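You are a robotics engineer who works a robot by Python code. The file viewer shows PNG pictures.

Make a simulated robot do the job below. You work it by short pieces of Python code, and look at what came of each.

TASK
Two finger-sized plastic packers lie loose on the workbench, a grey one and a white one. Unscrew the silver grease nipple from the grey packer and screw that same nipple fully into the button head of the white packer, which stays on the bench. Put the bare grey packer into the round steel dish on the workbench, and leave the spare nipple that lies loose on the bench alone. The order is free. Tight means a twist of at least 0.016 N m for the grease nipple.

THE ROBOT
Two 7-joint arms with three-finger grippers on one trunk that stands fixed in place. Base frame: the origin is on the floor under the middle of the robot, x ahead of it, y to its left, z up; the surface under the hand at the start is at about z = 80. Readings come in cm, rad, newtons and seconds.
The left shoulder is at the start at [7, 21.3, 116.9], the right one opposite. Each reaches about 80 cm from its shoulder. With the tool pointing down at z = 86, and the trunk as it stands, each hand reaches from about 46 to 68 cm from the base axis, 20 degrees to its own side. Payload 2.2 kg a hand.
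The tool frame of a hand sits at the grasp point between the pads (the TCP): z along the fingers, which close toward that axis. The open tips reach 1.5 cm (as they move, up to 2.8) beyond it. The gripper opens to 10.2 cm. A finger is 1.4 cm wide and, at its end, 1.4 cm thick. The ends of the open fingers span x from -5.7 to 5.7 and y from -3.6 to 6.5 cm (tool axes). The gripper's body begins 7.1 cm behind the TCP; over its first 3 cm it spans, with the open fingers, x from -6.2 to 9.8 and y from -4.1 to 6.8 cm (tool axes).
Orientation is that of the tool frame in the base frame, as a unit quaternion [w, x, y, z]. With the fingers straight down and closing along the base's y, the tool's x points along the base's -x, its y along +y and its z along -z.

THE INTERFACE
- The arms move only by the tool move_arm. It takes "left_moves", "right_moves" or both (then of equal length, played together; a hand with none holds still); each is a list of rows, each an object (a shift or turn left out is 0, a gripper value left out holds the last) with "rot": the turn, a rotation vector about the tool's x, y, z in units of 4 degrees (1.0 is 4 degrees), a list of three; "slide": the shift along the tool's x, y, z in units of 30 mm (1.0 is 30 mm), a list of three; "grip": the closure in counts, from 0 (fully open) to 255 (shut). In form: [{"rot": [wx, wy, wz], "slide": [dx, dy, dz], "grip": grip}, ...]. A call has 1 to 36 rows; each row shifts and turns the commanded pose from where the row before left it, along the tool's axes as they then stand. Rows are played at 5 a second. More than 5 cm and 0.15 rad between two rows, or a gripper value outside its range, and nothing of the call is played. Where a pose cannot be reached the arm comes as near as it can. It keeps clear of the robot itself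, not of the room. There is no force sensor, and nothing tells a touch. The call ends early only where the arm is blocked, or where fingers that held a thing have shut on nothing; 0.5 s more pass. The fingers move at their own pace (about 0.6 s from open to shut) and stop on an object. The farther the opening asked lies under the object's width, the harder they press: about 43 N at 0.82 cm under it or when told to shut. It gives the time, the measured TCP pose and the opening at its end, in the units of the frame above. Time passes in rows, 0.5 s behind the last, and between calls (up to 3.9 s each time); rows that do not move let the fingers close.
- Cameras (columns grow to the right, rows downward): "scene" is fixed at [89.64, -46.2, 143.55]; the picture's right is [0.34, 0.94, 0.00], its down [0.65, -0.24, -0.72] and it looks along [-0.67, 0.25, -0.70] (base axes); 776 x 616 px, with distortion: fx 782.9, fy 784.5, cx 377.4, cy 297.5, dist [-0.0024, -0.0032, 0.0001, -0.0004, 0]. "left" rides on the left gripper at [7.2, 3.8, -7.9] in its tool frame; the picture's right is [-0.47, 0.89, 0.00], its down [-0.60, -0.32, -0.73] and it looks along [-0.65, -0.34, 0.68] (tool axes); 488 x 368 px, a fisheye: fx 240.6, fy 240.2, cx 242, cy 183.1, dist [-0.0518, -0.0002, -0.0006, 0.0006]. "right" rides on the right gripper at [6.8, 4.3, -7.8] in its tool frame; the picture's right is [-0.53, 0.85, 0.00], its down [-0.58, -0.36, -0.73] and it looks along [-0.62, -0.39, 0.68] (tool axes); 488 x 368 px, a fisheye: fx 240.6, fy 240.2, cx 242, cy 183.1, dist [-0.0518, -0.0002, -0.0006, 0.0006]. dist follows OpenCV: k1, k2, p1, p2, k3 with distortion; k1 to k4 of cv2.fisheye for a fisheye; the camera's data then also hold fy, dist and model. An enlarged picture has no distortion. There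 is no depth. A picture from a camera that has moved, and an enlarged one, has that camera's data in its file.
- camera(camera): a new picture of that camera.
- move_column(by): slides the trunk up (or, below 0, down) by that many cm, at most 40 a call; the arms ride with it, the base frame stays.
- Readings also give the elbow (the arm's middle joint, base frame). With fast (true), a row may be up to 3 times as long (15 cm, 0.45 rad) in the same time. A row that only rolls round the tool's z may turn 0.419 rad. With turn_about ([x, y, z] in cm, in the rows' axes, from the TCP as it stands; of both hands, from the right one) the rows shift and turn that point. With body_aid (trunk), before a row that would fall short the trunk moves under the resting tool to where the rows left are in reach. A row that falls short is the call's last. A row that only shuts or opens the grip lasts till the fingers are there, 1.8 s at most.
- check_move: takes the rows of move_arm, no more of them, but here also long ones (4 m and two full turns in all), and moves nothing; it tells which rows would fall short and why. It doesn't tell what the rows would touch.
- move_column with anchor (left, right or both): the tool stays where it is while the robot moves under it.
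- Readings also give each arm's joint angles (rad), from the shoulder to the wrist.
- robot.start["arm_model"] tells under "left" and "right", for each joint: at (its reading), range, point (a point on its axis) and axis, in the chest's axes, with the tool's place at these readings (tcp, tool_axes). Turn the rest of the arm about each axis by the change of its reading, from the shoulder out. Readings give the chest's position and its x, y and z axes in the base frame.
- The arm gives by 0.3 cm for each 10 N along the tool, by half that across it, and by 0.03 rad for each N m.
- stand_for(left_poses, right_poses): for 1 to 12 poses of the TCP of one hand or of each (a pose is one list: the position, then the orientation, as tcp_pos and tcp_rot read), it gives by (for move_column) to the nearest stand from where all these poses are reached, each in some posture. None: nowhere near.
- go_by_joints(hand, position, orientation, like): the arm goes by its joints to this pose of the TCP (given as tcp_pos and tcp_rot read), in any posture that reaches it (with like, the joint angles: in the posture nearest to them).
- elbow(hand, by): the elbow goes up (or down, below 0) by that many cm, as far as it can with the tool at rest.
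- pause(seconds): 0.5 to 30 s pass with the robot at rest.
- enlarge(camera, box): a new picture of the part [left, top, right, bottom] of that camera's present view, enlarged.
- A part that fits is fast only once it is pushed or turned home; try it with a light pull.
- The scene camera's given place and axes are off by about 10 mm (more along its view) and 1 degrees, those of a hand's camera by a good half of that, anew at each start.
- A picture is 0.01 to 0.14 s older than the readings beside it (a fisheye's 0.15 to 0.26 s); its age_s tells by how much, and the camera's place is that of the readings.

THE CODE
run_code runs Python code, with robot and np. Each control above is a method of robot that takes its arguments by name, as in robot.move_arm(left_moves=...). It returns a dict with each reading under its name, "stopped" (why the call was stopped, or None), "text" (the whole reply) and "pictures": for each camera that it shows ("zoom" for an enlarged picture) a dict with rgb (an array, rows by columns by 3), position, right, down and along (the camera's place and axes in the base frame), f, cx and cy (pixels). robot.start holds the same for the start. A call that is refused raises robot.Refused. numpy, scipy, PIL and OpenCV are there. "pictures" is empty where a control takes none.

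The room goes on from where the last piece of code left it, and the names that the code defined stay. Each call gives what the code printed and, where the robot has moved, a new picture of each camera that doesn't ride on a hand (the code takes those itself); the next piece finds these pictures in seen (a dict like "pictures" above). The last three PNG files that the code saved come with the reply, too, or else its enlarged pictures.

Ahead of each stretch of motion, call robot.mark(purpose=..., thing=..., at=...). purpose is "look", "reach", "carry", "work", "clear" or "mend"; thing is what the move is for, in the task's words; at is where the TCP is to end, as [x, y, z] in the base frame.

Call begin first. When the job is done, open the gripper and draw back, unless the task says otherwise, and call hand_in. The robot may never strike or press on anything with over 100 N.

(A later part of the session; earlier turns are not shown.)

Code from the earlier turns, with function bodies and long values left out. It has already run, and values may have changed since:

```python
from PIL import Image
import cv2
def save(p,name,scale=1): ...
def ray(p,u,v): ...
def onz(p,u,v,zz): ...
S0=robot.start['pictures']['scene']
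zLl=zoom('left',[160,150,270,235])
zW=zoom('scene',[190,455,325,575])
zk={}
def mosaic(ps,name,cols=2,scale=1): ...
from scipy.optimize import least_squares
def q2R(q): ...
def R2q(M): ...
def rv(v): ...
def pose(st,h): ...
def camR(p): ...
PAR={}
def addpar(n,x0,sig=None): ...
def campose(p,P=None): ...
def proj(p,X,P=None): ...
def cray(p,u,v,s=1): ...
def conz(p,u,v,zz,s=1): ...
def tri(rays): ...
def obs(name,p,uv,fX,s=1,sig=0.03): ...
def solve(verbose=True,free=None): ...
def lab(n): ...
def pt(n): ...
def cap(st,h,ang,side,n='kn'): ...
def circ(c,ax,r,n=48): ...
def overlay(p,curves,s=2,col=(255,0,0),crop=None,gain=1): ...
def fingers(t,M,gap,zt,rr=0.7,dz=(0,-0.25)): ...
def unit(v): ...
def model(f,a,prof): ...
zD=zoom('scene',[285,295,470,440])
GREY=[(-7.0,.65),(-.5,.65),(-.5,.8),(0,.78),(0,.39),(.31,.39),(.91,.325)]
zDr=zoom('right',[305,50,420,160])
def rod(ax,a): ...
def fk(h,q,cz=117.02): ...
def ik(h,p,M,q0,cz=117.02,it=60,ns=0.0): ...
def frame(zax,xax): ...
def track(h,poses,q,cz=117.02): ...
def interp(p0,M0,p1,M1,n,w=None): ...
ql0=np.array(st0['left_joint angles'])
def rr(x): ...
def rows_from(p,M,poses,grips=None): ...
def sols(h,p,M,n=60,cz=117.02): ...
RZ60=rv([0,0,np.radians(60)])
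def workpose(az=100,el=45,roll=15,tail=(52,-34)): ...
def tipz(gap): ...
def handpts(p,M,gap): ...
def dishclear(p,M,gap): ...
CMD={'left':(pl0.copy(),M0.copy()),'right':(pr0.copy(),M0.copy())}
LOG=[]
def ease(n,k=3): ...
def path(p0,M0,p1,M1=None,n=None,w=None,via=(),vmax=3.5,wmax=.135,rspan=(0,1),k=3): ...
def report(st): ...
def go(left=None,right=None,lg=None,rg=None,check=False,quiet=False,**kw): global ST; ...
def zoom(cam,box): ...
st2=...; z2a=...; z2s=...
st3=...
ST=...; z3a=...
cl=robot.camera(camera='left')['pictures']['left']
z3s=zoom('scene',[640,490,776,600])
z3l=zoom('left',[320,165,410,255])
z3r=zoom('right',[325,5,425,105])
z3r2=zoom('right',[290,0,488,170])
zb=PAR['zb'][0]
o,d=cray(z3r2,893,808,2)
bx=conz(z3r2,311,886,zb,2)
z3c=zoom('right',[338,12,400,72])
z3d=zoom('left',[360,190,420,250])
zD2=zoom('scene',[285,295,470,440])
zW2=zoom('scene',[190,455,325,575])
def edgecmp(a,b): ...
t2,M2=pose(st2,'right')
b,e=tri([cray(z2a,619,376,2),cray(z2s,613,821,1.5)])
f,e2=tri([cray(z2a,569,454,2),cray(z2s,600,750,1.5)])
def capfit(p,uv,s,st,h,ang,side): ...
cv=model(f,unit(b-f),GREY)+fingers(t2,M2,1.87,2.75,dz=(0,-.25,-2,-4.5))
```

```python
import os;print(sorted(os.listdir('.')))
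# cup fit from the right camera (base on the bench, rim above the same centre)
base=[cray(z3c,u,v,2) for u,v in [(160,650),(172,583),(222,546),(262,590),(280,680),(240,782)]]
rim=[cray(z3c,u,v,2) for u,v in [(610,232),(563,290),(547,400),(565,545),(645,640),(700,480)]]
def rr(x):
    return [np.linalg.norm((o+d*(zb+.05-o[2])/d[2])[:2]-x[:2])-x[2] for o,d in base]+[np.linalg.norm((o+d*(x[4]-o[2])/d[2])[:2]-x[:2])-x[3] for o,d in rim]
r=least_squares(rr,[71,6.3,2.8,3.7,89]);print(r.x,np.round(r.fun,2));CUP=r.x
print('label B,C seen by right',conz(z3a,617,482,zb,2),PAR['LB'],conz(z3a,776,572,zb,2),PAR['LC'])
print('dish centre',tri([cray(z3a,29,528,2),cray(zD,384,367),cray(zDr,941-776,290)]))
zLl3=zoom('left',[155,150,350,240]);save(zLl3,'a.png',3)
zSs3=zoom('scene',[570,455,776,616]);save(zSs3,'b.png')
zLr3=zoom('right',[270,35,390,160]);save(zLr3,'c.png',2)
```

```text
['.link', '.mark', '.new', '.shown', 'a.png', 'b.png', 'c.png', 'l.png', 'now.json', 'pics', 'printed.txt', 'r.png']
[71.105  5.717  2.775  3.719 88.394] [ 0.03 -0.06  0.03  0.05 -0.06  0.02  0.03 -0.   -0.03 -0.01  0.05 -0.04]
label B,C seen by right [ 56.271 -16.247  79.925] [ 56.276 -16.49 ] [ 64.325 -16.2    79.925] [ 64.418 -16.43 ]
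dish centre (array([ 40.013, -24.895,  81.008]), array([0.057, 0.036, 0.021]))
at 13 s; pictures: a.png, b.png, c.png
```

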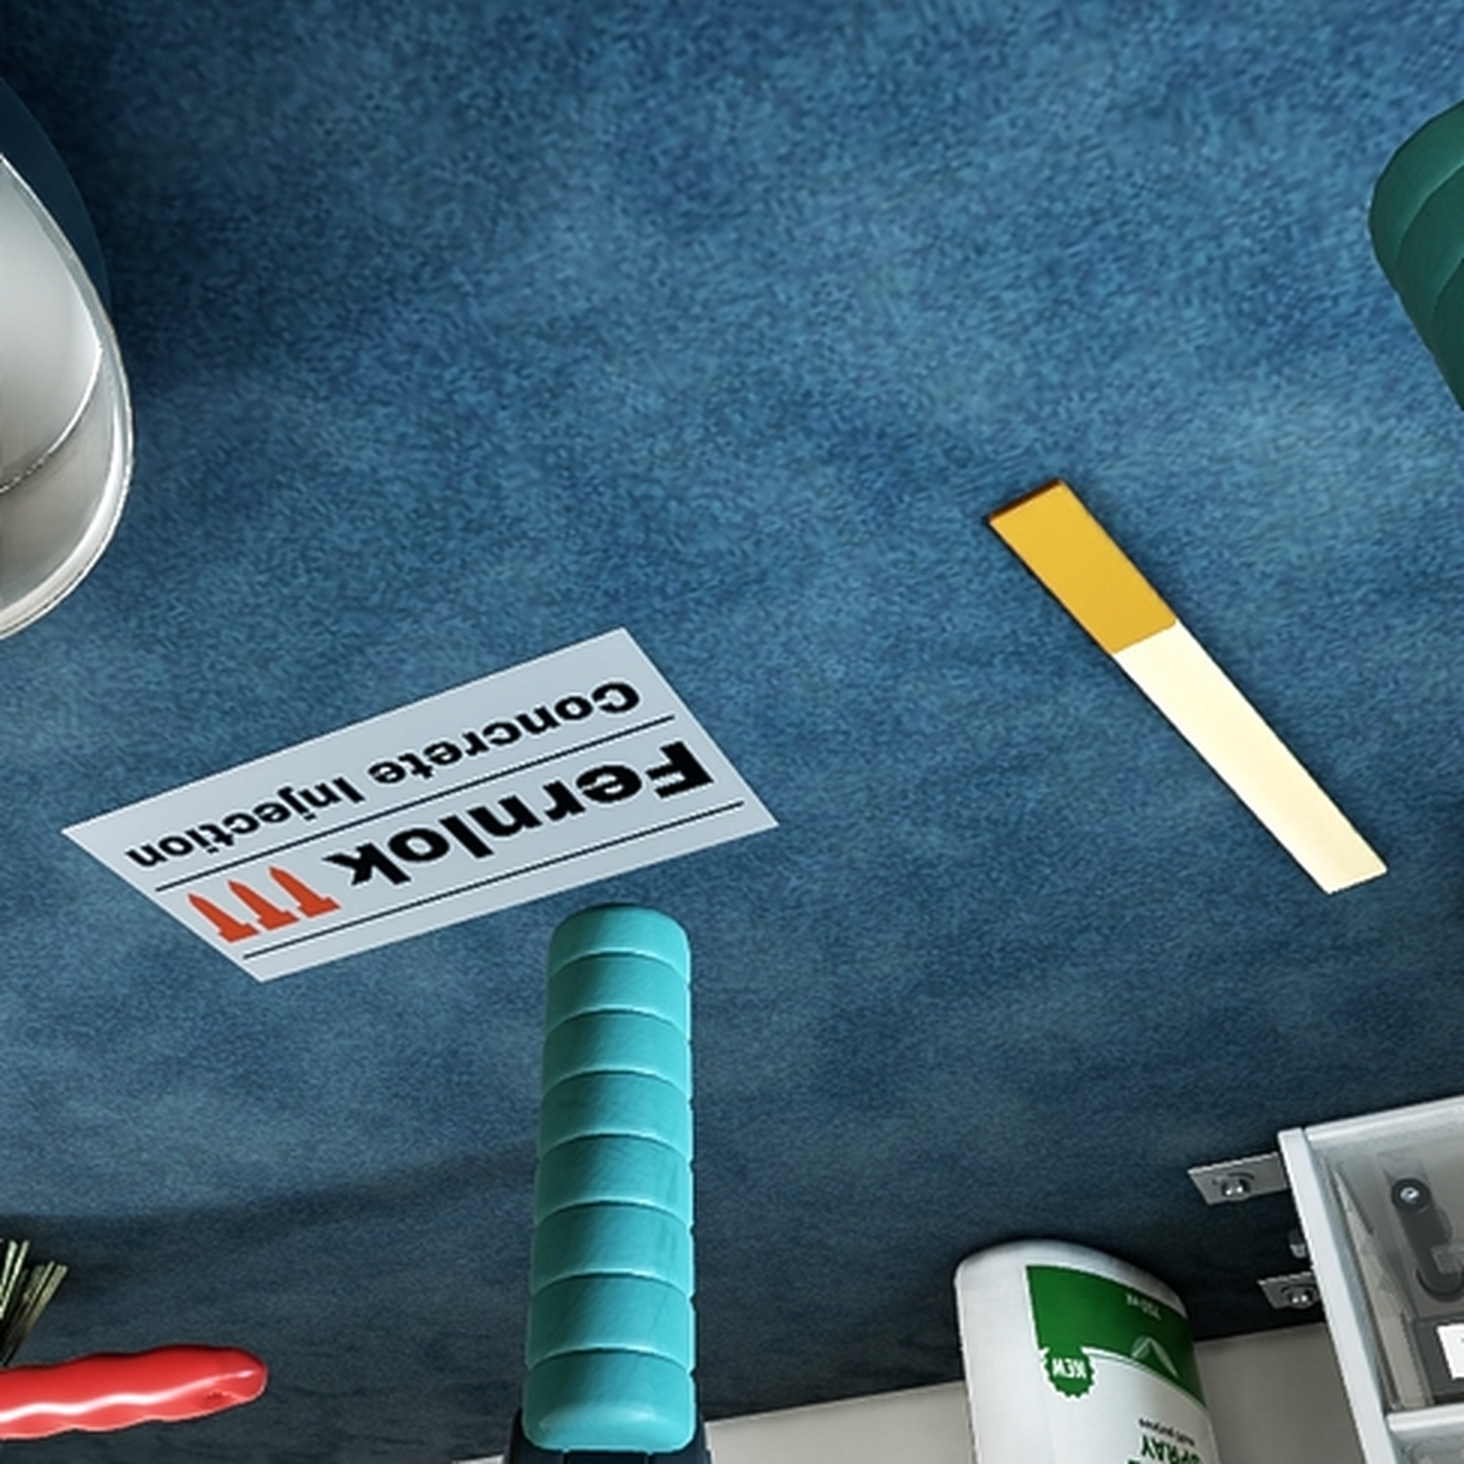

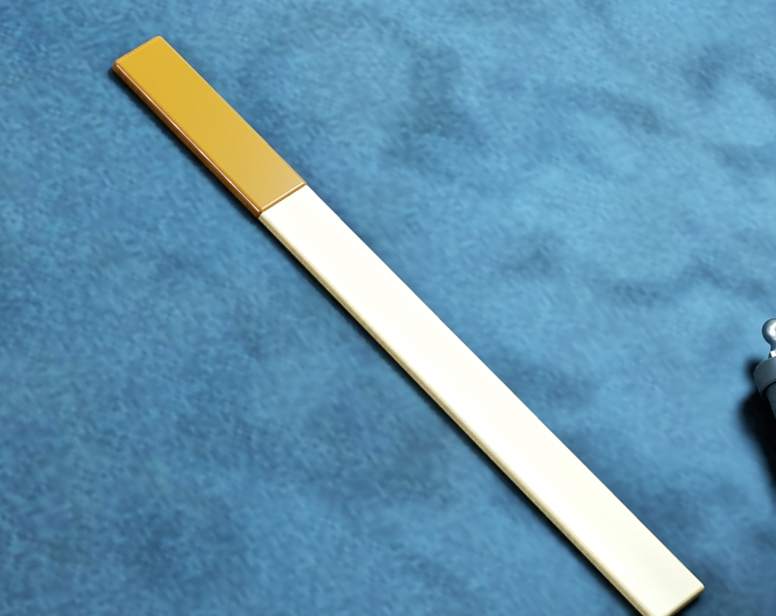

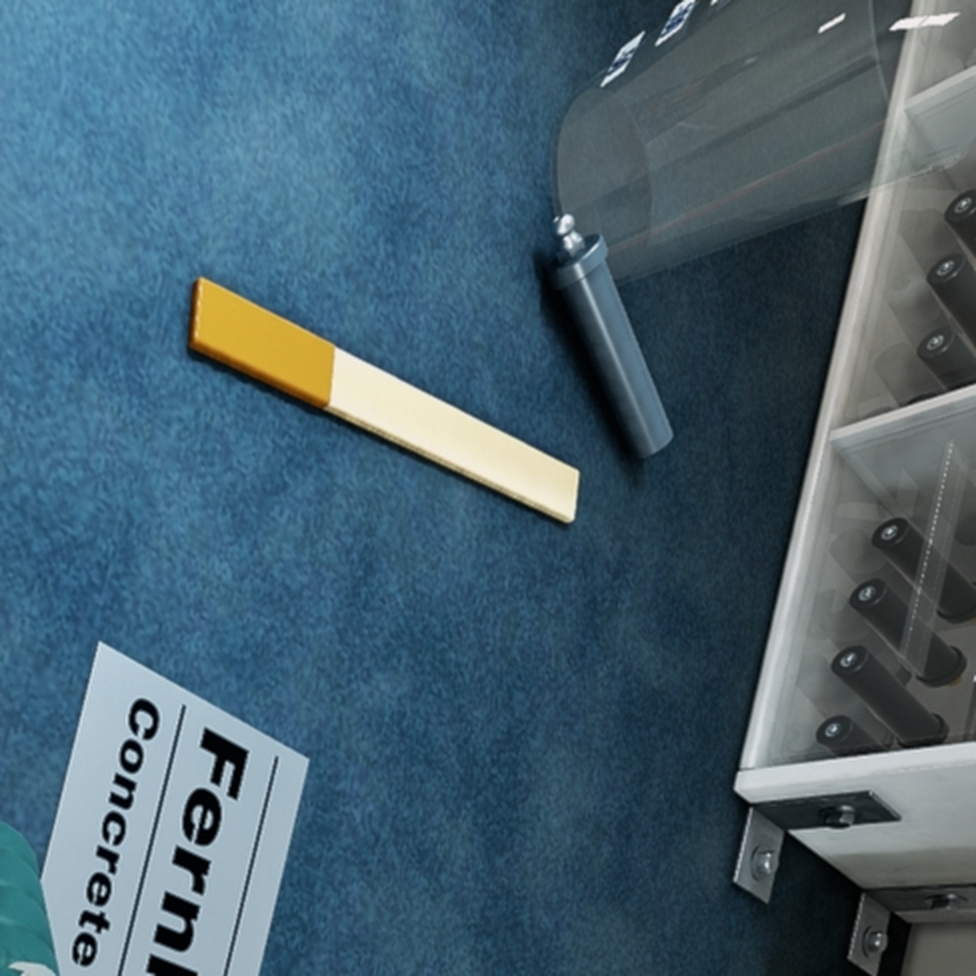

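```python
def nz(fX,st,h,name):
    if name not in PAR: addpar(name,np.zeros(6),[.03,.03,.03,.001,.001,.001])
    t=pose(st,h)[0]
    def g(P):
        X=fX(P);c=P[name];return X-c[:3]-np.cross(c[3:],X-t)
    return g
for n,uv in {'A':(62,831),'B':(625,628),'C':(778,825),'D':(262,981)}.items(): obs('l3'+n,zLl3,uv,nz(lab('L'+n),st3,'left','nl3'),3)
for n,uv in {'B':(100,642),'C':(308,758)}.items(): obs('r3'+n,zLr3,uv,nz(lab('L'+n),st3,'right','nr3'),2)
for n,a,b,c in (('u1',(161,37),(1062,484),(205,278)),('u2',(703,587),(1387,870),(579,470)),('u3',(261,213),(1114,655),(331,401))):
    addpar(n,conz(zSs3,*a,80.2)); obs(n,zSs3,a,pt(n),1,.05); obs(n,zLl3,b,nz(pt(n),st3,'left','nl3'),3,.05); obs(n,zLr3,c,nz(pt(n),st3,'right','nr3'),2,.05)
addpar('gb2',[68.8,2.1,80.8]);obs('gb2',z3l,(425,333),nz(pt('gb2'),st3,'left','nl3'),2);obs('gb2',z3s,(769,291),pt('gb2'));obs('gb2',z3c,(172,714),nz(pt('gb2'),st3,'right','nr3'),2)
addpar('dc',[40,-25,81]);obs('dc',z3a,(29,528),nz(pt('dc'),st3,'right','nr3'),2);obs('dc',zD,(384,367),pt('dc'),1,.08);obs('dc',zDr,(941-776,290),pt('dc'),1,.08)
addpar('hb',[88,-6,82]);obs('hb',zLr3,(833,730),nz(pt('hb'),st3,'right','nr3'),2,.05);obs('hb',z3l,(216,805),nz(pt('hb'),st3,'left','nl3'),2,.05)
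solve();zb=PAR['zb'][0]
print([f for f in sorted(os.listdir('pics')) if 'scene' in f])
```

```text
scene [ 1.562 -0.209  0.896  0.014  0.015 -0.015] +- [0.177 0.199 0.07  0.003 0.002 0.001]
left [ 0.127 -0.181  0.111 -0.002 -0.009 -0.006] +- [0.026 0.047 0.05  0.001 0.001 0.002]
right [ 0.116 -0.239  0.112  0.004 -0.004  0.005] +- [0.018 0.046 0.047 0.001 0.001 0.001]
zb [80.063] +- [0.058]
LA [ 56.364 -32.677] +- [0.036 0.031]
LB [ 56.292 -16.476] +- [0.036 0.034]
LC [ 64.385 -16.409] +- [0.042 0.04 ]
LD [ 64.519 -32.617] +- [0.051 0.04 ]
Lt1 [ 60.025 -31.578] +- [0.039 0.033]
Lt3 [ 60.017 -28.841] +- [0.038 0.033]
s1 [56.578 -7.694 80.174] +- [0.055 0.053 0.082]
s2 [73.064 -3.632 80.165] +- [0.063 0.068 0.088]
s3 [61.897 -8.018 80.258] +- [0.057 0.055 0.082]
spball [ 56.441 -38.058  80.407] +- [0.039 0.03  0.065]
gball [ 55.17  -45.822  80.912] +- [0.031 0.026 0.065]
kn [ 6.524  0.865 -3.579] +- [0.022 0.016 0.051]
whole [ 54.885 -41.63   81.05 ] +- [0.057 0.029 0.155]
e8 [ 53.39  -41.513  81.974] +- [0.032 0.026 0.062]
kn1 [ 3.529 -2.297] +- [0.023 0.057]
nl3 [-0.04  -0.003 -0.044  0.     0.002 -0.001] +- [0.032 0.024 0.033 0.001 0.001 0.001]
nr3 [ 0.026 -0.051  0.009 -0.001 -0.001 -0.003] +- [0.029 0.038 0.029 0.001 0.001 0.001]
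u1 [56.511 -6.711 80.258] +- [0.052 0.054 0.077]
u2 [73.045 -3.279 80.2  ] +- [0.062 0.065 0.078]
u3 [61.743 -7.192 80.293] +- [0.054 0.054 0.073]
gb2 [68.778  2.113 80.855] +- [0.055 0.063 0.072]
dc [ 40.063 -24.944  81.109] +- [0.042 0.045 0.112]
hb [89.497 -5.766 81.671] +- [0.19  0.086 0.107]
big res: [('labBleft', array([0.011, 0.05 ])), ('e8', array([-0.056, -0.012]))]
['000_scene.json', '000_scene.png', '001_scene.json', '001_scene.png', '027_scene.json', '027_scene.png', '031_scene.json', '031_scene.png', '038_scene.json', '038_scene.png', '043_scene.json', '043_scene.png', '047_scene.json', '047_scene.png', '050_scene.json', '050_scene.png', '055_scene.json', '055_scene.png']
at 13 s; pictures: none, as the robot has not moved
```

```python
def scenepic(fn):
    p={k:S0[k] for k in ('position','right','down','along','f','cx','cy')};p['cam']='scene'
    im=np.array(Image.open('pics/'+fn).convert('RGB'))
    K=np.array([[S0['f'],0,S0['cx']],[0,S0['fy'],S0['cy']],[0,0,1]]);K2=K.copy();K2[1,1]=S0['f']
    p['rgb']=cv2.undistort(im,K,S0['dist'],None,K2);return p
b,e=tri([cray(z2a,619,376,2),cray(z2s,613,821,1.5)]);f,e2=tri([cray(z2a,569,454,2),cray(z2s,600,750,1.5)])
bl,fl_=(b-t2)@M2,(f-t2)@M2;print(b,f,bl@RZ60,fl_@RZ60)
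ims=[]
for fn,s in (('038_scene.png',LOG[1][0]),('043_scene.png',LOG[2][0])):
    p=scenepic(fn);t,M=pose(s,'right');c=proj(p,t+M@fl_)
    cv=model(t+M@fl_,M@RZ60[:,0],GREY)+fingers(t,M,1.87,2.78,dz=(-.25,))
    im=overlay(p,cv,8,crop=[c[0]-50,c[1]-85,c[0]+35,c[1]+25]);ims.append(im)
mosaic(ims,'a.png')
z3f=zoom('scene',[290,280,420,383]);save(overlay(z3f,fingers(*pose(st3,'right'),1.08,2.72)),'b.png')
z3g=zoom('right',[215,120,290,185]);save(z3g,'c.png',2)
```

```text
[ 55.12  -45.861  80.826] [ 54.2   -45.851  80.775] [ 4.897 -0.452  2.068] [ 3.977 -0.462  2.118]
at 13 s; pictures: a.png, b.png, c.png
```

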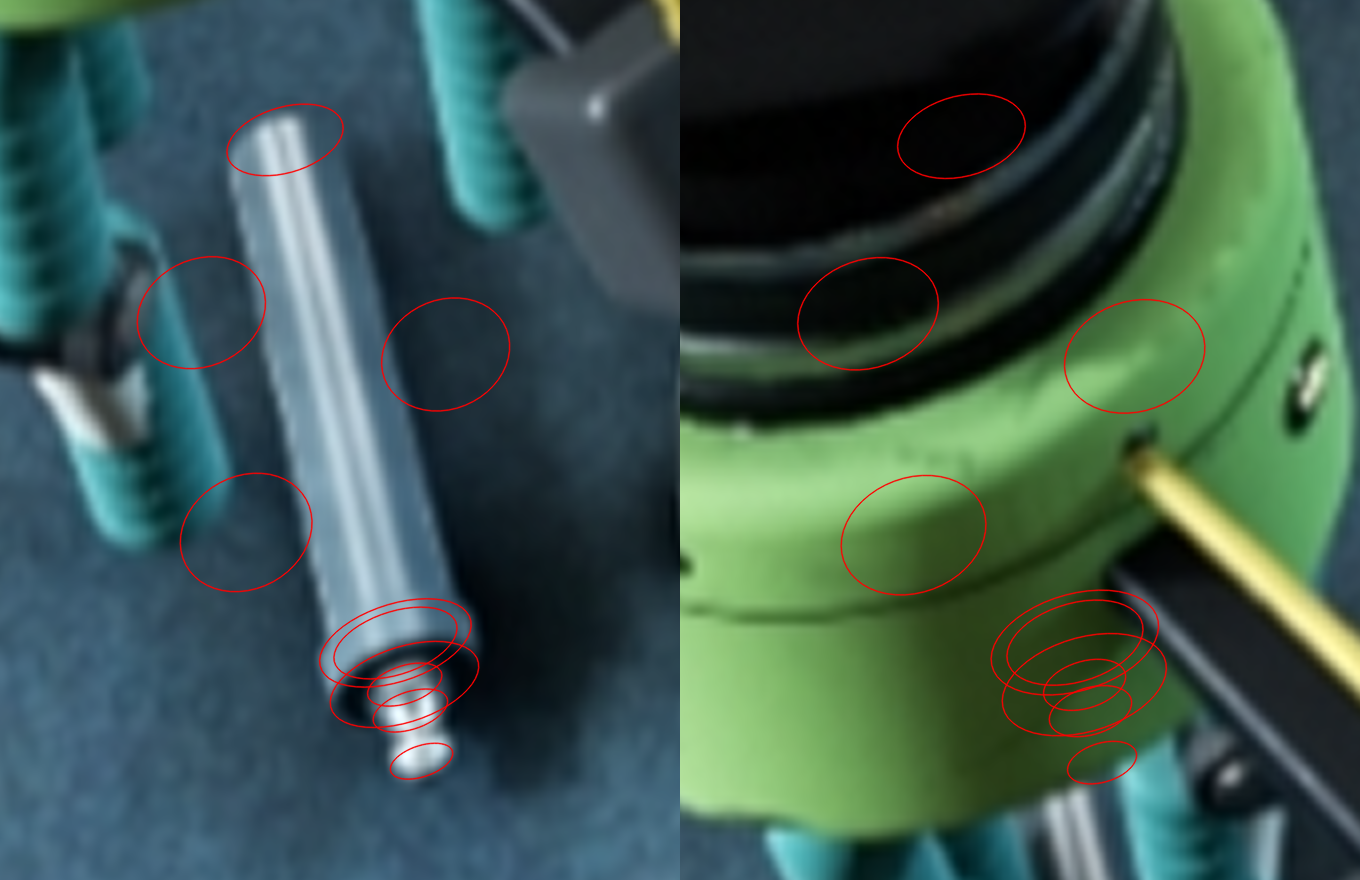

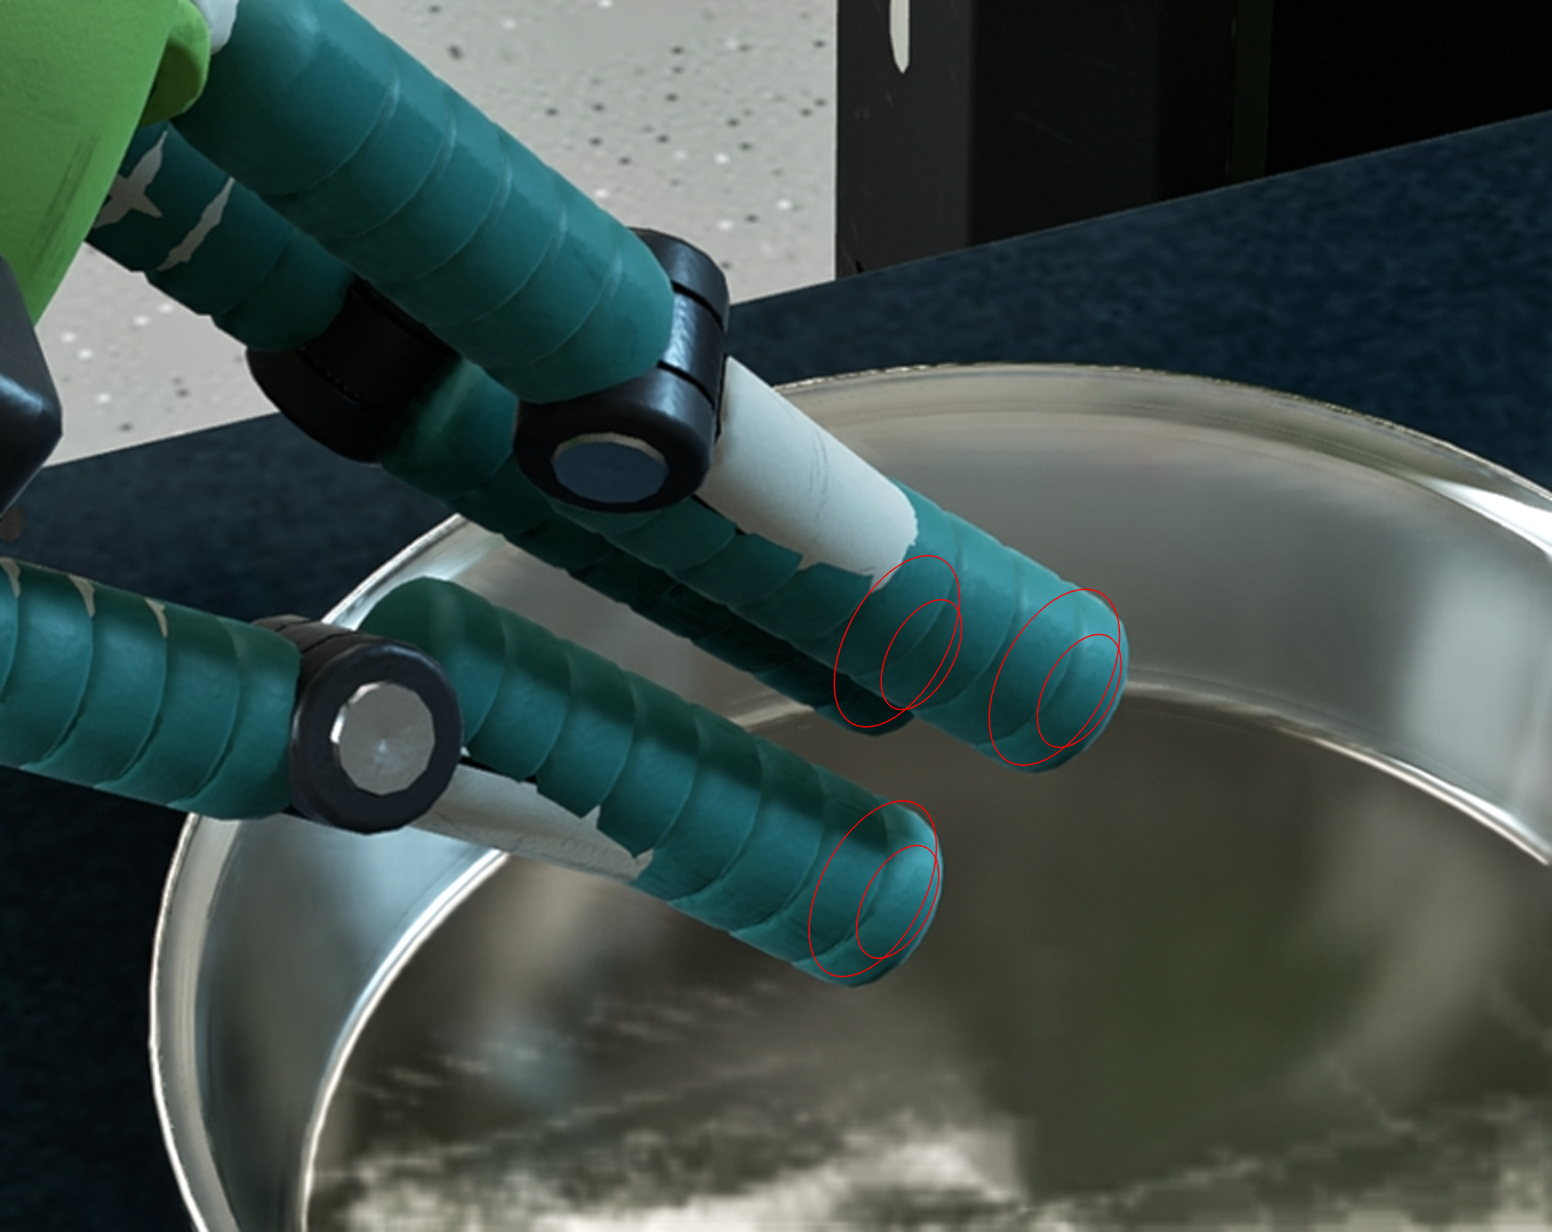

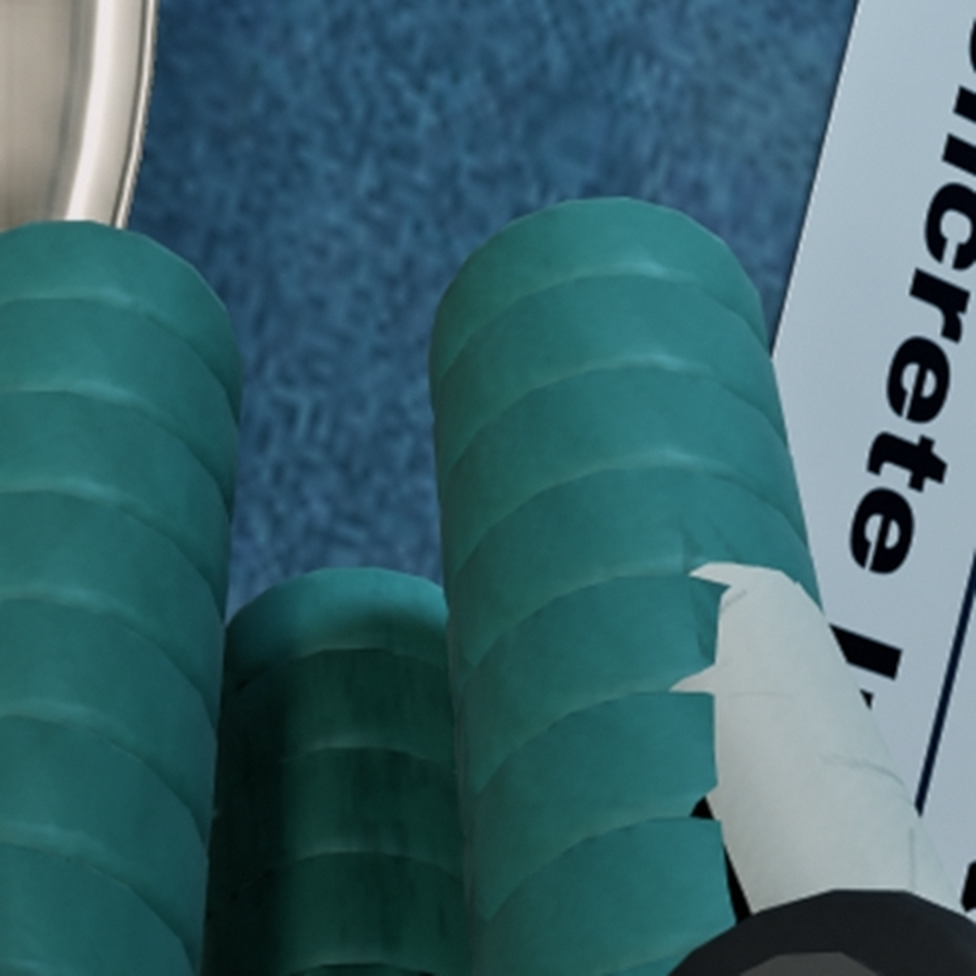

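```python
ims=[]
for fn,s in (('043_scene.png',LOG[1][0]),('047_scene.png',LOG[2][0])):
    p=scenepic(fn);t,M=pose(s,'right');c=proj(p,t+M@fl_)
    cv=model(t+M@fl_,M@RZ60[:,0],[GREY[i] for i in (0,3,6)])+fingers(t,M,1.87,2.78,dz=(-.25,))
    im=overlay(p,cv,9,crop=[c[0]-50,c[1]-85,c[0]+35,c[1]+25]);ims.append(im)
mosaic(ims,'a.png')
```

```text
at 13 s; pictures: a.png
```

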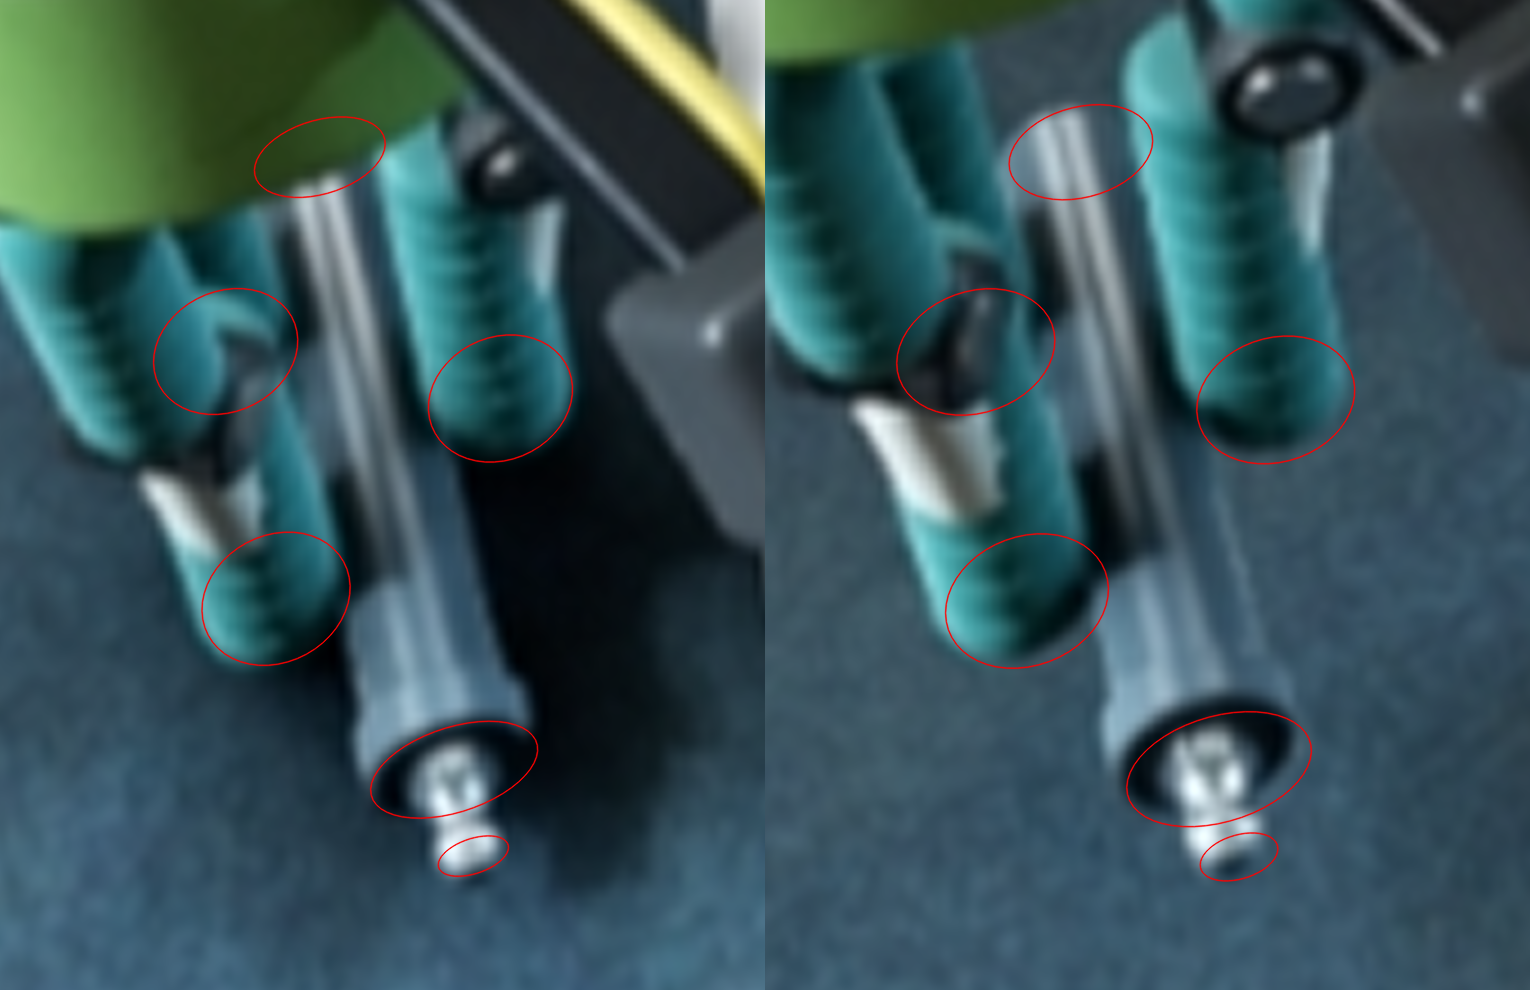

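```python
base=[cray(z3c,u,v,2) for u,v in [(160,650),(172,583),(222,546),(262,590),(280,680),(240,782)]]
rim=[cray(z3c,u,v,2) for u,v in [(610,232),(563,290),(547,400),(565,545),(645,640),(700,480)]]
sil=[cray(z3d,u,v,2) for u,v in [(133,235),(205,440),(285,655)]]
def sild(x,o,d):
    zs=np.linspace(zb,x[4],60);X=o+np.outer((zs-o[2])/d[2],d);return (np.linalg.norm(X[:,:2]-x[:2],axis=1)-(x[2]+(x[3]-x[2])*(zs-zb)/(x[4]-zb))).min()
r=least_squares(lambda x: rr(x)+[2*sild(x,o,d) for o,d in sil],CUP);print(r.x,np.round(r.fun,2));CUP=r.x
gb=PAR['gb2'].copy()
tl=conz(z3l,314,519,zb+.65,2);tl2=conz(zLr3,656,443,zb+.65,2);print(tl,tl2)
ga2=unit(gb-tl);gf2=gb-.92*ga2;print(gf2,ga2,np.degrees(np.arctan2(-ga2[1],-ga2[0])))
cupc=[circ([CUP[0],CUP[1],zb],[0,0,1],CUP[2]),circ([CUP[0],CUP[1],CUP[4]],[0,0,1],CUP[3])]
mosaic([overlay(z3l,model(gf2,ga2,GREY)+cupc),overlay(zLr3,model(gf2,ga2,GREY)+cupc)],'a.png')
def handsurf(gap):
    S={};zt=tipz(gap);T=np.linspace(0,2*np.pi,17)[:-1];ez=np.array([0,0,1.])
    F=[];K=[];Pr=[]
    for an in np.radians([-30,90,210]):
        e=np.array([np.cos(an),np.sin(an),0]);t=np.array([-e[1],e[0],0]);rk=gap/2+1.42
        for zz in np.linspace(zt-.2,zt-5,9): F+= [e*(gap/2+.7)+.7*(np.cos(u)*e+np.sin(u)*t)+ez*zz for u in T]
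        for w in (-.8,.8): K+=[e*rk+ez*(zt-5)+.76*(np.cos(u)*e+np.sin(u)*ez)+w*t for u in T]
        for s in np.linspace(0,1,6): Pr+=[e*(rk*(1-s)+3.05*s)+ez*((zt-5)*(1-s)-7.45*s)+.72*(np.cos(u)*e+np.sin(u)*t) for u in T]
    S['fin']=F;S['kn']=K;S['prox']=Pr
    S['body']=[[4.15*np.cos(u),4.15*np.sin(u),zz] for u in np.linspace(0,6.283,37) for zz in (-7.5,-9,-11,-13,-16,-20,-24)]
    S['box']=[[x,y,zz] for x in (-2,2) for y in (4,6.8) for zz in (-8,-12.5)]
    e=np.array([np.cos(.52),np.sin(.52),0]);t=np.array([-e[1],e[0],0])
    S['cam']=[e*r_+t*w+ez*zz for r_ in (7,10.6) for w in (-1.4,1.4) for zz in (-7.1,-10.5)]
    return {k:np.array(v) for k,v in S.items()}
def cupclear(p,M,gap):
    out={}
    for k,v in handsurf(gap).items():
        X=p+v@M.T;h=np.clip(X[:,2],zb,CUP[4]);rad=np.linalg.norm(X[:,:2]-CUP[:2],axis=1)-(CUP[2]+(CUP[3]-CUP[2])*(h-zb)/(CUP[4]-zb))
        out[k]=round(float(np.where(X[:,2]>CUP[4],np.hypot(np.maximum(rad,0),X[:,2]-CUP[4]),rad).min()),2)
    return out
def lowest(p,M,gap): return {k:round(float((p+v@M.T)[:,2].min()-zb),2) for k,v in handsurf(gap).items()}
def pinchM(psi,th,top=-30):
    psi,th=np.radians([psi,th]);d=np.array([np.cos(psi),np.sin(psi),0])
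    return frame(d*np.sin(th)-np.array([0,0,np.cos(th)]),[0,0,1])@rv([0,0,-np.radians(top)])
def pinchoff(gap,top=-30):
    a=np.radians(top);return -(gap/2+.7)/2*np.array([np.cos(a),np.sin(a),0])+np.array([0,0,tipz(gap)-.7])
psi0=np.degrees(np.arctan2(-ga2[1],-ga2[0]))
for sp in (4.8,5.3):
  for beta in (30,38,45):
    for th in (55,63):
        gap=2*(1.68/np.cos(np.radians(beta))/.866-.7)
        M=pinchM(psi0+beta,th);c=gf2-sp*ga2;c[2]=zb+.75;p=c-M@pinchoff(gap)
        ql,e=ik('left',p,M,ql0,102,150,.1)
        print(sp,beta,th,round(gap,1),cupclear(p,M,gap),'low',min(lowest(p,M,gap)[k] for k in ('body','box','cam')),ql.round(2),round(e,3),fk('left',ql,102)[2][3].round(0))
```

```text
[71.037  5.439  2.815  3.719 88.526] [-0.07 -0.11  0.04  0.07 -0.06 -0.07  0.06  0.03 -0.02 -0.05 -0.02 -0.05  0.08  0.05 -0.01]
[76.009 -0.905 80.713] [75.784 -0.897 80.713]
[69.627  1.759 80.838] [-0.923  0.385  0.018] -22.654789467358615
4.8 30 55 3.1 {'fin': 0.16, 'kn': -0.63, 'prox': -0.21, 'body': 0.78, 'box': 7.92, 'cam': 8.01} low 3.26 [ 1.58 -0.04 -1.89  0.92 -2.37  1.01  0.96] 0.0 [ 37.  18. 101.]
4.8 30 63 3.1 {'fin': 0.21, 'kn': -0.45, 'prox': -0.01, 'body': 1.56, 'box': 8.34, 'cam': 8.13} low 1.76 [ 1.57 -0.02 -1.96  1.01 -2.56  1.04  1.17] 0.0 [ 37.  18. 101.]
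4.8 38 55 3.5 {'fin': 0.3, 'kn': -0.16, 'prox': 0.3, 'body': 1.55, 'box': 8.62, 'cam': 8.43} low 3.35 [ 1.57 -0.16 -1.93  0.73 -2.3   1.08  0.99] 0.0 [ 36.  14. 101.]
4.8 38 63 3.5 {'fin': 0.32, 'kn': 0.05, 'prox': 0.55, 'body': 2.38, 'box': 9.07, 'cam': 8.63} low 1.86 [ 1.56 -0.14 -2.01  0.84 -2.47  1.11  1.19] 0.0 [ 36.  14. 101.]
4.8 45 55 4.1 {'fin': 0.23, 'kn': 0.23, 'prox': 0.71, 'body': 2.2, 'box': 9.16, 'cam': 8.74} low 3.45 [ 1.52 -0.32 -1.94  0.42 -2.24  1.1   0.94] 0.0 [ 35.   9. 100.]
4.8 45 63 4.1 {'fin': 0.26, 'kn': 0.48, 'prox': 1.0, 'body': 3.05, 'box': 9.64, 'cam': 9.01} low 1.98 [ 1.52 -0.28 -2.02  0.59 -2.4   1.14  1.15] 0.0 [35. 10. 99.]
5.3 30 55 3.1 {'fin': 0.37, 'kn': -0.53, 'prox': -0.14, 'body': 0.6, 'box': 7.82, 'cam': 8.19} low 3.26 [ 1.57 -0.06 -1.89  0.87 -2.35  0.99  0.93] 0.0 [ 37.  17. 101.]
5.3 30 63 3.1 {'fin': 0.44, 'kn': -0.4, 'prox': 0.01, 'body': 1.34, 'box': 8.24, 'cam': 8.26} low 1.76 [ 1.56 -0.04 -1.96  0.97 -2.56  1.02  1.15] 0.0 [ 37.  18. 101.]
5.3 38 55 3.5 {'fin': 0.57, 'kn': -0.1, 'prox': 0.33, 'body': 1.39, 'box': 8.58, 'cam': 8.64} low 3.35 [ 1.56 -0.19 -1.92  0.66 -2.29  1.05  0.96] 0.0 [ 36.  13. 101.]
5.3 38 63 3.5 {'fin': 0.61, 'kn': 0.1, 'prox': 0.55, 'body': 2.2, 'box': 9.02, 'cam': 8.8} low 1.86 [ 1.55 -0.17 -2.    0.78 -2.46  1.09  1.17] 0.0 [ 36.  14. 100.]
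5.3 45 55 4.1 {'fin': 0.56, 'kn': 0.27, 'prox': 0.73, 'body': 2.07, 'box': 9.18, 'cam': 8.98} low 3.45 [ 1.48 -0.4  -1.93  0.2  -2.22  1.03  0.83] 0.044 [34.  7. 99.]
5.3 45 63 4.1 {'fin': 0.59, 'kn': 0.49, 'prox': 0.99, 'body': 2.91, 'box': 9.63, 'cam': 9.21} low 1.98 [ 1.5  -0.32 -2.02  0.49 -2.38  1.1   1.11] 0.0 [35.  9. 99.]
at 13 s; pictures: a.png
```

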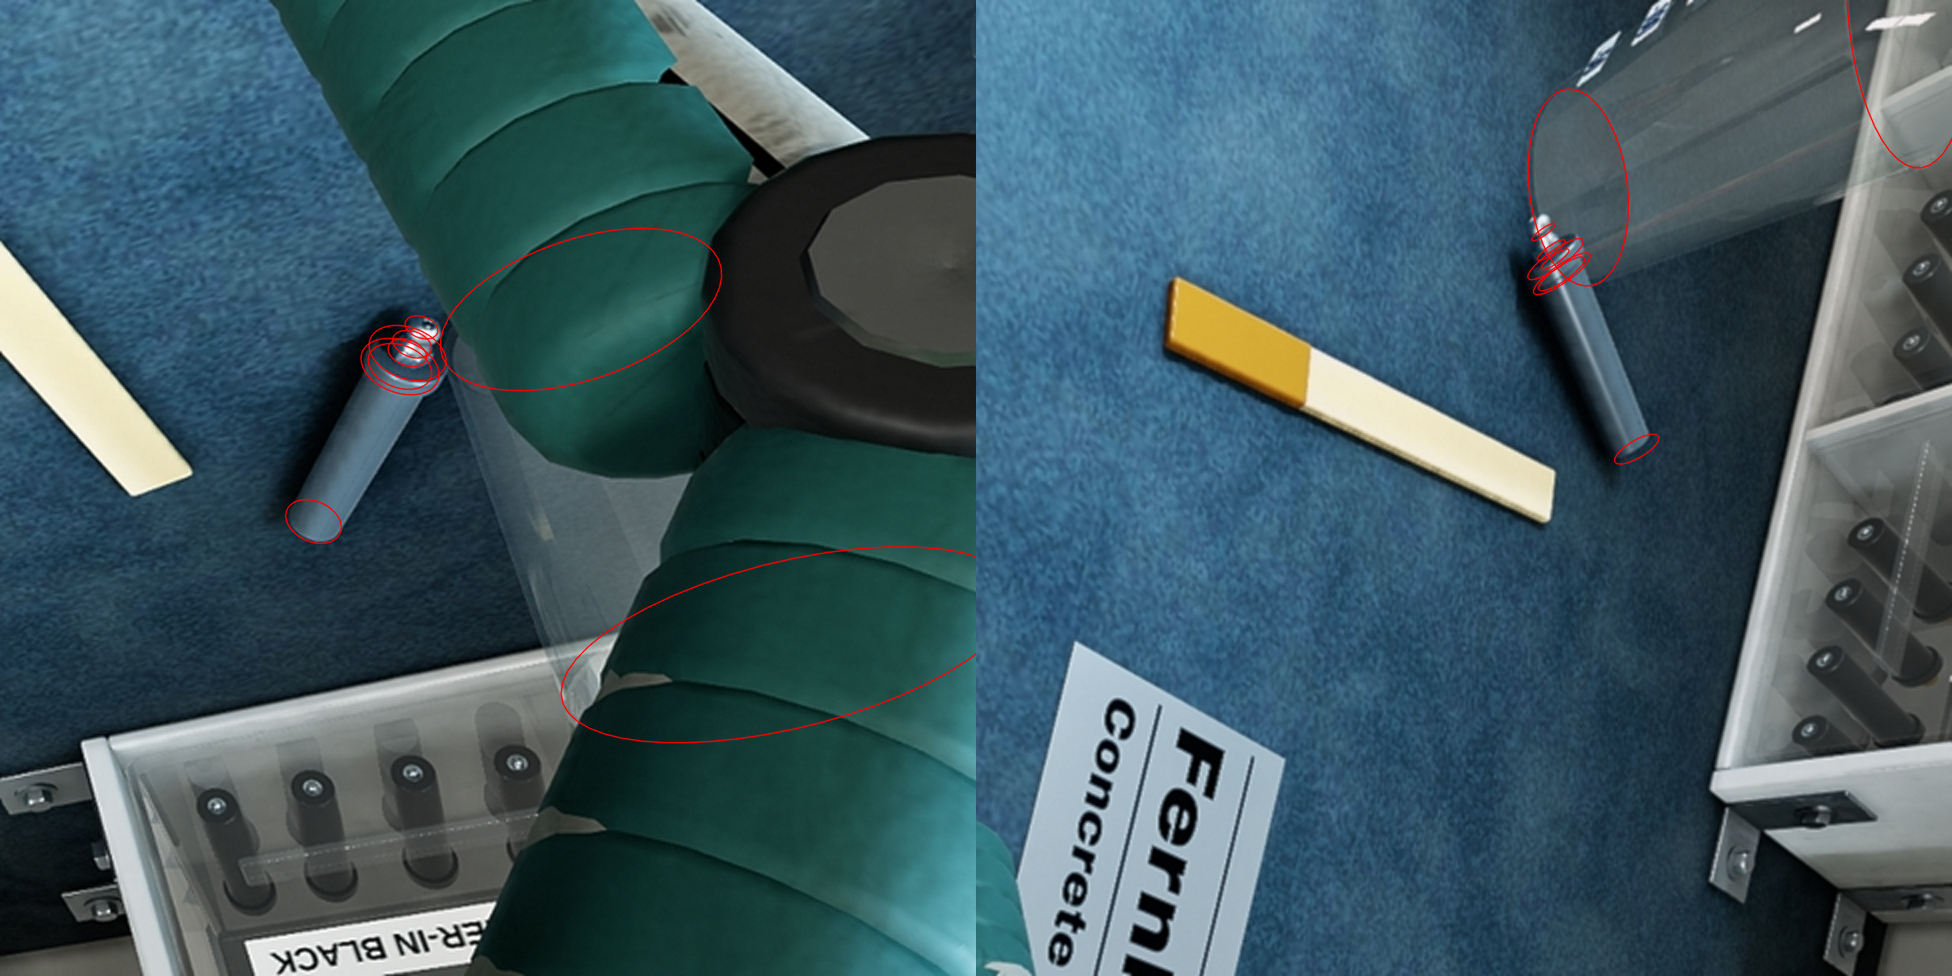

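```python
tt=unit([-ga2[0],-ga2[1],0]);nn=np.array([-tt[1],tt[0],0])
def segdist(A,B,f,a):
    # nearest between finger axis A->B and packer axis (face f, tail direction -a)
    X=A+np.outer(np.linspace(0,1,90),B-A);s=np.clip((f-X)@a,0,7);D=X-(f-np.outer(s,a));d=np.linalg.norm(D,axis=1);i=d.argmin()
    return d[i]-1.35,s[i],D[i]/d[i],i/89*np.linalg.norm(B-A)
def fingerax(p,M,gap):
    out={}
    for an in (-30,90,210):
        e=np.array([np.cos(np.radians(an)),np.sin(np.radians(an)),0])*(gap/2+.7)
        out[an]=(p+M@(e+[0,0,tipz(gap)-.7]),p+M@(e+[0,0,tipz(gap)-5]))
    return out
# top finger -30, cup-side finger 210, near-side finger 90
def wedge(beta,th,rho,sn,clr,f=None,a=None,hz=None):
    f=gf2 if f is None else f;a=ga2 if a is None else a
    M=pinchM(psi0+beta,th)@rv([0,0,np.radians(rho)])
    if hz is None: hz=.2+.5*np.sin(np.radians(th))+.5*np.cos(np.radians(th))+.08
    def res(x):
        F=fingerax(x[:3],M,x[3]);d1=segdist(*F[90],f,a);d2=segdist(*F[210],f,a)
        return [d1[0]-clr,d2[0]-clr,d1[1]-sn,F[90][0][2]-zb-hz]
    g0=2.4+2*clr;c=f-sn*a-nn*(1.35+clr);p0=c-M@np.array([0,g0/2+.7,2.1])
    r=least_squares(res,np.r_[p0,g0],diff_step=1e-5)
    return r.x[:3],M,r.x[3],np.abs(r.fun).max()
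qr=np.array(ST['right_joint angles'])
for beta,th in ((35,52),(42,52),(50,52),(42,45),(50,45),(58,45)):
  for rho in (15,30,45):
    for sn in (6.0,):
        p,M,g,e=wedge(beta,th,rho,sn,.3);p2,_,g2,e2=wedge(beta,th,rho,sn,0)
        F=fingerax(p2,M,g2);d={k:segdist(*v,gf2,ga2) for k,v in F.items()}
        q,ee=ik('right',p,M,qr,114,150,.1)
        cc=cupclear(p,M,g)
        print(beta,th,rho,'gap',round(g,2),round(g2,2),round(max(e,e2),3),[cc[k] for k in ('fin','kn','prox','body')],'s_cup',d[210][1].round(1),'nz',d[210][2][2].round(2),d[90][2][2].round(2),'shaft',round(d[210][3],2),'third',d[-30][0].round(2),'j4',q[3].round(2),round(ee,3))
```

```text
35 52 15 gap 2.46 1.7 0.0 [0.93, -0.02, 0.32, 1.33] s_cup 4.9 nz 0.62 0.23 shaft 0.0 third 1.03 j4 1.32 1.048
35 52 30 gap 1.84 1.16 0.0 [1.66, 0.78, 0.91, 1.6] s_cup 5.4 nz 0.87 0.23 shaft 0.0 third 0.8 j4 0.81 0.015
35 52 45 gap 1.3 0.72 0.0 [2.39, 1.53, 1.49, 1.9] s_cup 5.9 nz 0.99 0.23 shaft 0.0 third 0.69 j4 0.81 0.0
42 52 15 gap 2.71 1.89 0.0 [0.96, 0.26, 0.66, 2.13] s_cup 4.5 nz 0.66 0.23 shaft 0.05 third 1.17 j4 1.09 0.708
42 52 30 gap 1.92 1.23 0.0 [1.84, 1.03, 1.26, 2.42] s_cup 5.2 nz 0.89 0.23 shaft 0.0 third 0.81 j4 0.97 0.603
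42 52 45 gap 1.32 0.73 0.0 [2.63, 1.92, 1.96, 2.7] s_cup 5.7 nz 0.99 0.23 shaft 0.0 third 0.63 j4 0.82 0.0
50 52 15 gap 3.09 2.19 0.0 [0.76, 0.62, 1.07, 2.99] s_cup 4.0 nz 0.7 0.23 shaft 0.05 third 1.41 j4 0.87 0.322
50 52 30 gap 2.06 1.33 0.0 [1.86, 1.35, 1.67, 3.33] s_cup 4.9 nz 0.91 0.23 shaft 0.0 third 0.86 j4 1.06 0.699
50 52 45 gap 1.35 0.75 0.0 [2.74, 2.26, 2.36, 3.6] s_cup 5.5 nz 0.99 0.23 shaft 0.0 third 0.56 j4 0.78 0.0
42 45 15 gap 2.69 1.88 0.0 [0.93, 0.07, 0.44, 1.69] s_cup 4.5 nz 0.6 0.24 shaft 0.0 third 0.99 j4 1.14 0.921
42 45 30 gap 1.99 1.29 0.0 [1.73, 0.83, 1.04, 1.95] s_cup 5.2 nz 0.84 0.24 shaft 0.0 third 0.66 j4 0.68 0.204
42 45 45 gap 1.48 0.86 0.0 [2.45, 1.63, 1.6, 2.19] s_cup 5.8 nz 0.96 0.24 shaft 0.0 third 0.54 j4 0.64 0.0
50 45 15 gap 3.07 2.18 0.0 [0.76, 0.33, 0.75, 2.46] s_cup 4.1 nz 0.63 0.24 shaft 0.0 third 1.24 j4 0.8 0.46
50 45 30 gap 2.13 1.4 0.0 [1.77, 1.06, 1.34, 2.74] s_cup 4.9 nz 0.86 0.24 shaft 0.0 third 0.7 j4 1.15 0.908
50 45 45 gap 1.52 0.89 0.0 [2.58, 1.94, 2.0, 3.02] s_cup 5.5 nz 0.97 0.24 shaft 0.0 third 0.47 j4 0.6 0.0
58 45 15 gap 3.6 2.6 0.0 [0.3, 0.62, 1.1, 3.17] s_cup 3.5 nz 0.67 0.24 shaft 0.0 third 1.59 j4 0.56 0.062
58 45 30 gap 2.32 1.55 0.0 [1.61, 1.3, 1.69, 3.53] s_cup 4.6 nz 0.89 0.24 shaft 0.0 third 0.8 j4 0.51 0.086
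58 45 45 gap 1.57 0.93 0.0 [2.54, 2.16, 2.34, 3.77] s_cup 5.3 nz 0.97 0.24 shaft 0.0 third 0.43 j4 0.48 0.197
at 13 s; pictures: none, as the robot has not moved
```

```python
# has the cup moved since the start?  (start picture of the left camera, edge of the cup)
imgs=[overlay(zk['l1'],cupc,2),np.array(Image.open('l.png').crop((660,300,900,540)).resize((960,960),Image.LANCZOS))]
def fishproj(p,X,cam):
    q=dict(p);q['cam']=cam;o,M=campose(q);x=(np.asarray(X)-o)@M
    K=np.array([[p['f'],0,p['cx']],[0,p['fy'],p['cy']],[0,0,1]])
    return cv2.fisheye.projectPoints(x.reshape(-1,1,3),np.zeros(3),np.zeros(3),K,np.array(p['dist']))[0].reshape(-1,2)
p0=dict(cl);p0.update({k:zLl[k] for k in ('position','right','down','along')})
im=np.ascontiguousarray(imgs[1][...,:3])
for c in cupc:
    uv=((fishproj(p0,c,'left')+.5)*2-[660,300])*4;cv2.polylines(im,[uv.astype(np.int32)],False,(255,0,0),1)
save(im,'a.png')
ep=np.array([np.cos(np.radians(25)),np.sin(np.radians(25)),0]);gp=0.9
Mp=pinchM(22,58,top=30)
upmid=np.array([np.cos(np.radians(30)),np.sin(np.radians(30)),0])*(gp/2+.7)/2+[0,0,tipz(gp)-.7]
hh=zb+1.15+1.5*(gp/2+.7)*np.sin(np.radians(58));print('push height',hh-zb)
rc=CUP[2]+(CUP[3]-CUP[2])*(hh-zb)/(CUP[4]-zb)
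pc=np.array([CUP[0],CUP[1],hh])-ep*np.sqrt((rc+.7)**2-1.0)-Mp@upmid
print(pc,cupclear(pc,Mp,gp),lowest(pc,Mp,gp))
for dd in (-1.5,0,1,2,3): print(dd,[round(segdist(*v,gb,ga2)[0],2) for v in fingerax(pc+ep*dd,Mp,gp).values()])
pre=pc-ep*1.6+[0,0,.3]
P1=path(*CMD['left'],pre,Mp,via=[pre-ep*7+[0,0,6]]);print(len(P1),min(min(lowest(p,M,6).values()) for p,M in P1[:-4]))
CUP0=CUP.copy();CUP[:2]+=3*ep[:2]
Mq=pinchM(psi0+8,55);c=gf2-3.4*ga2;c[2]=zb+.8;pq=c-Mq@pinchoff(2.7);print(cupclear(pq,Mq,2.7));CUP[:]=CUP0
Mh=pinchM(-90,70);ch=np.array([41,-22.5,89]);ph=ch-Mh@pinchoff(1.7);tau=np.array([0,-np.cos(np.radians(15)),np.sin(np.radians(15))])
Mrh=frame(-tau,[0,0,1])@rv([0,0,-np.radians(30)]);prh=ch+tau*(1.2+2.75)
L=[(pre,Mp),(pc+3*ep,Mp),(pq+[0,0,2],Mq),(pq,Mq),(ph,Mh),(ph,Mh),(ph,Mh),(ph,Mh)];Rr=[CMD['right']]*3+[(prh+tau*5,Mrh)]*2+[(prh+tau*2,Mrh),(prh+tau,Mrh),(prh,Mrh)]
print(go(left=L,right=Rr,lg=[230,230,188,215,215,215,215,215],rg=[224]*3+[190]*4+[230],check=True))
print(go(left=P1+[(pc+3*ep,Mp)],check=True))
q=np.array(ST['left_joint angles']);pp,MM=CMD['left']
for p,M in L[:5]:
    q,e=track('left',interp(pp,MM,p,M,12),q,114)[-1];pp,MM=p,M;print(q.round(2),round(e,3),fk('left',q,114)[2][[3,5]].round(0).tolist())
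```

```text
push height 2.6128829658698436
[65.895  3.155 83.227] {'fin': -0.18, 'kn': 2.8, 'prox': 3.43, 'body': 6.45, 'box': 7.35, 'cam': 6.16} {'fin': 0.29, 'kn': 2.07, 'prox': 2.21, 'body': 3.62, 'box': 7.63, 'cam': 12.86}
-1.5 [np.float64(2.57), np.float64(1.4), np.float64(2.03)]
0 [np.float64(2.21), np.float64(0.78), np.float64(1.06)]
1 [np.float64(2.31), np.float64(0.89), np.float64(0.79)]
2 [np.float64(2.63), np.float64(1.34), np.float64(0.92)]
3 [np.float64(3.01), np.float64(1.84), np.float64(1.18)]
21 0.25
{'fin': 0.87, 'kn': 0.75, 'prox': 1.22, 'body': 2.4, 'box': 9.37, 'cam': 8.79}
left hand would fall short: row 1, 2, 3, 4, 5, 6, 7, 8 (row 1: joint 7 at its end (1 is at the shoulder); short by 11.3 cm and 0.925 rad; another posture of the arm reaches the last pose; with body_aid the robot looks for a place from which the rows are in reach)
left hand would fall short: row 12, 13, 14, 15, 16, 17, 18, 19, 20 (row 12: joint 7 at its end (1 is at the shoulder); short by 1.0 cm and 0.087 rad; another posture of the arm reaches the last pose; with body_aid the robot looks for a place from which the rows are in reach)
[ 1.73 -0.36 -2.57  1.14 -1.96  0.99 -3.  ] 0.473 [[35.0, 9.0, 116.0], [46.0, -8.0, 97.0]]
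[ 1.62 -0.31 -2.57  0.91 -1.94  0.92 -3.  ] 0.613 [[35.0, 11.0, 113.0], [51.0, -6.0, 97.0]]
[ 1.79 -0.27 -2.57  0.98 -1.65  0.37 -3.  ] 1.786 [[35.0, 12.0, 118.0], [53.0, -4.0, 104.0]]
[ 1.73 -0.28 -2.57  0.92 -1.66  0.37 -3.  ] 1.795 [[36.0, 12.0, 116.0], [53.0, -4.0, 102.0]]
[ 2.06 -0.4  -2.57  2.1  -2.86  1.67 -3.  ] 1.312 [[32.0, 8.0, 125.0], [28.0, -0.0, 98.0]]
at 13 s; pictures: scene, a.png
```

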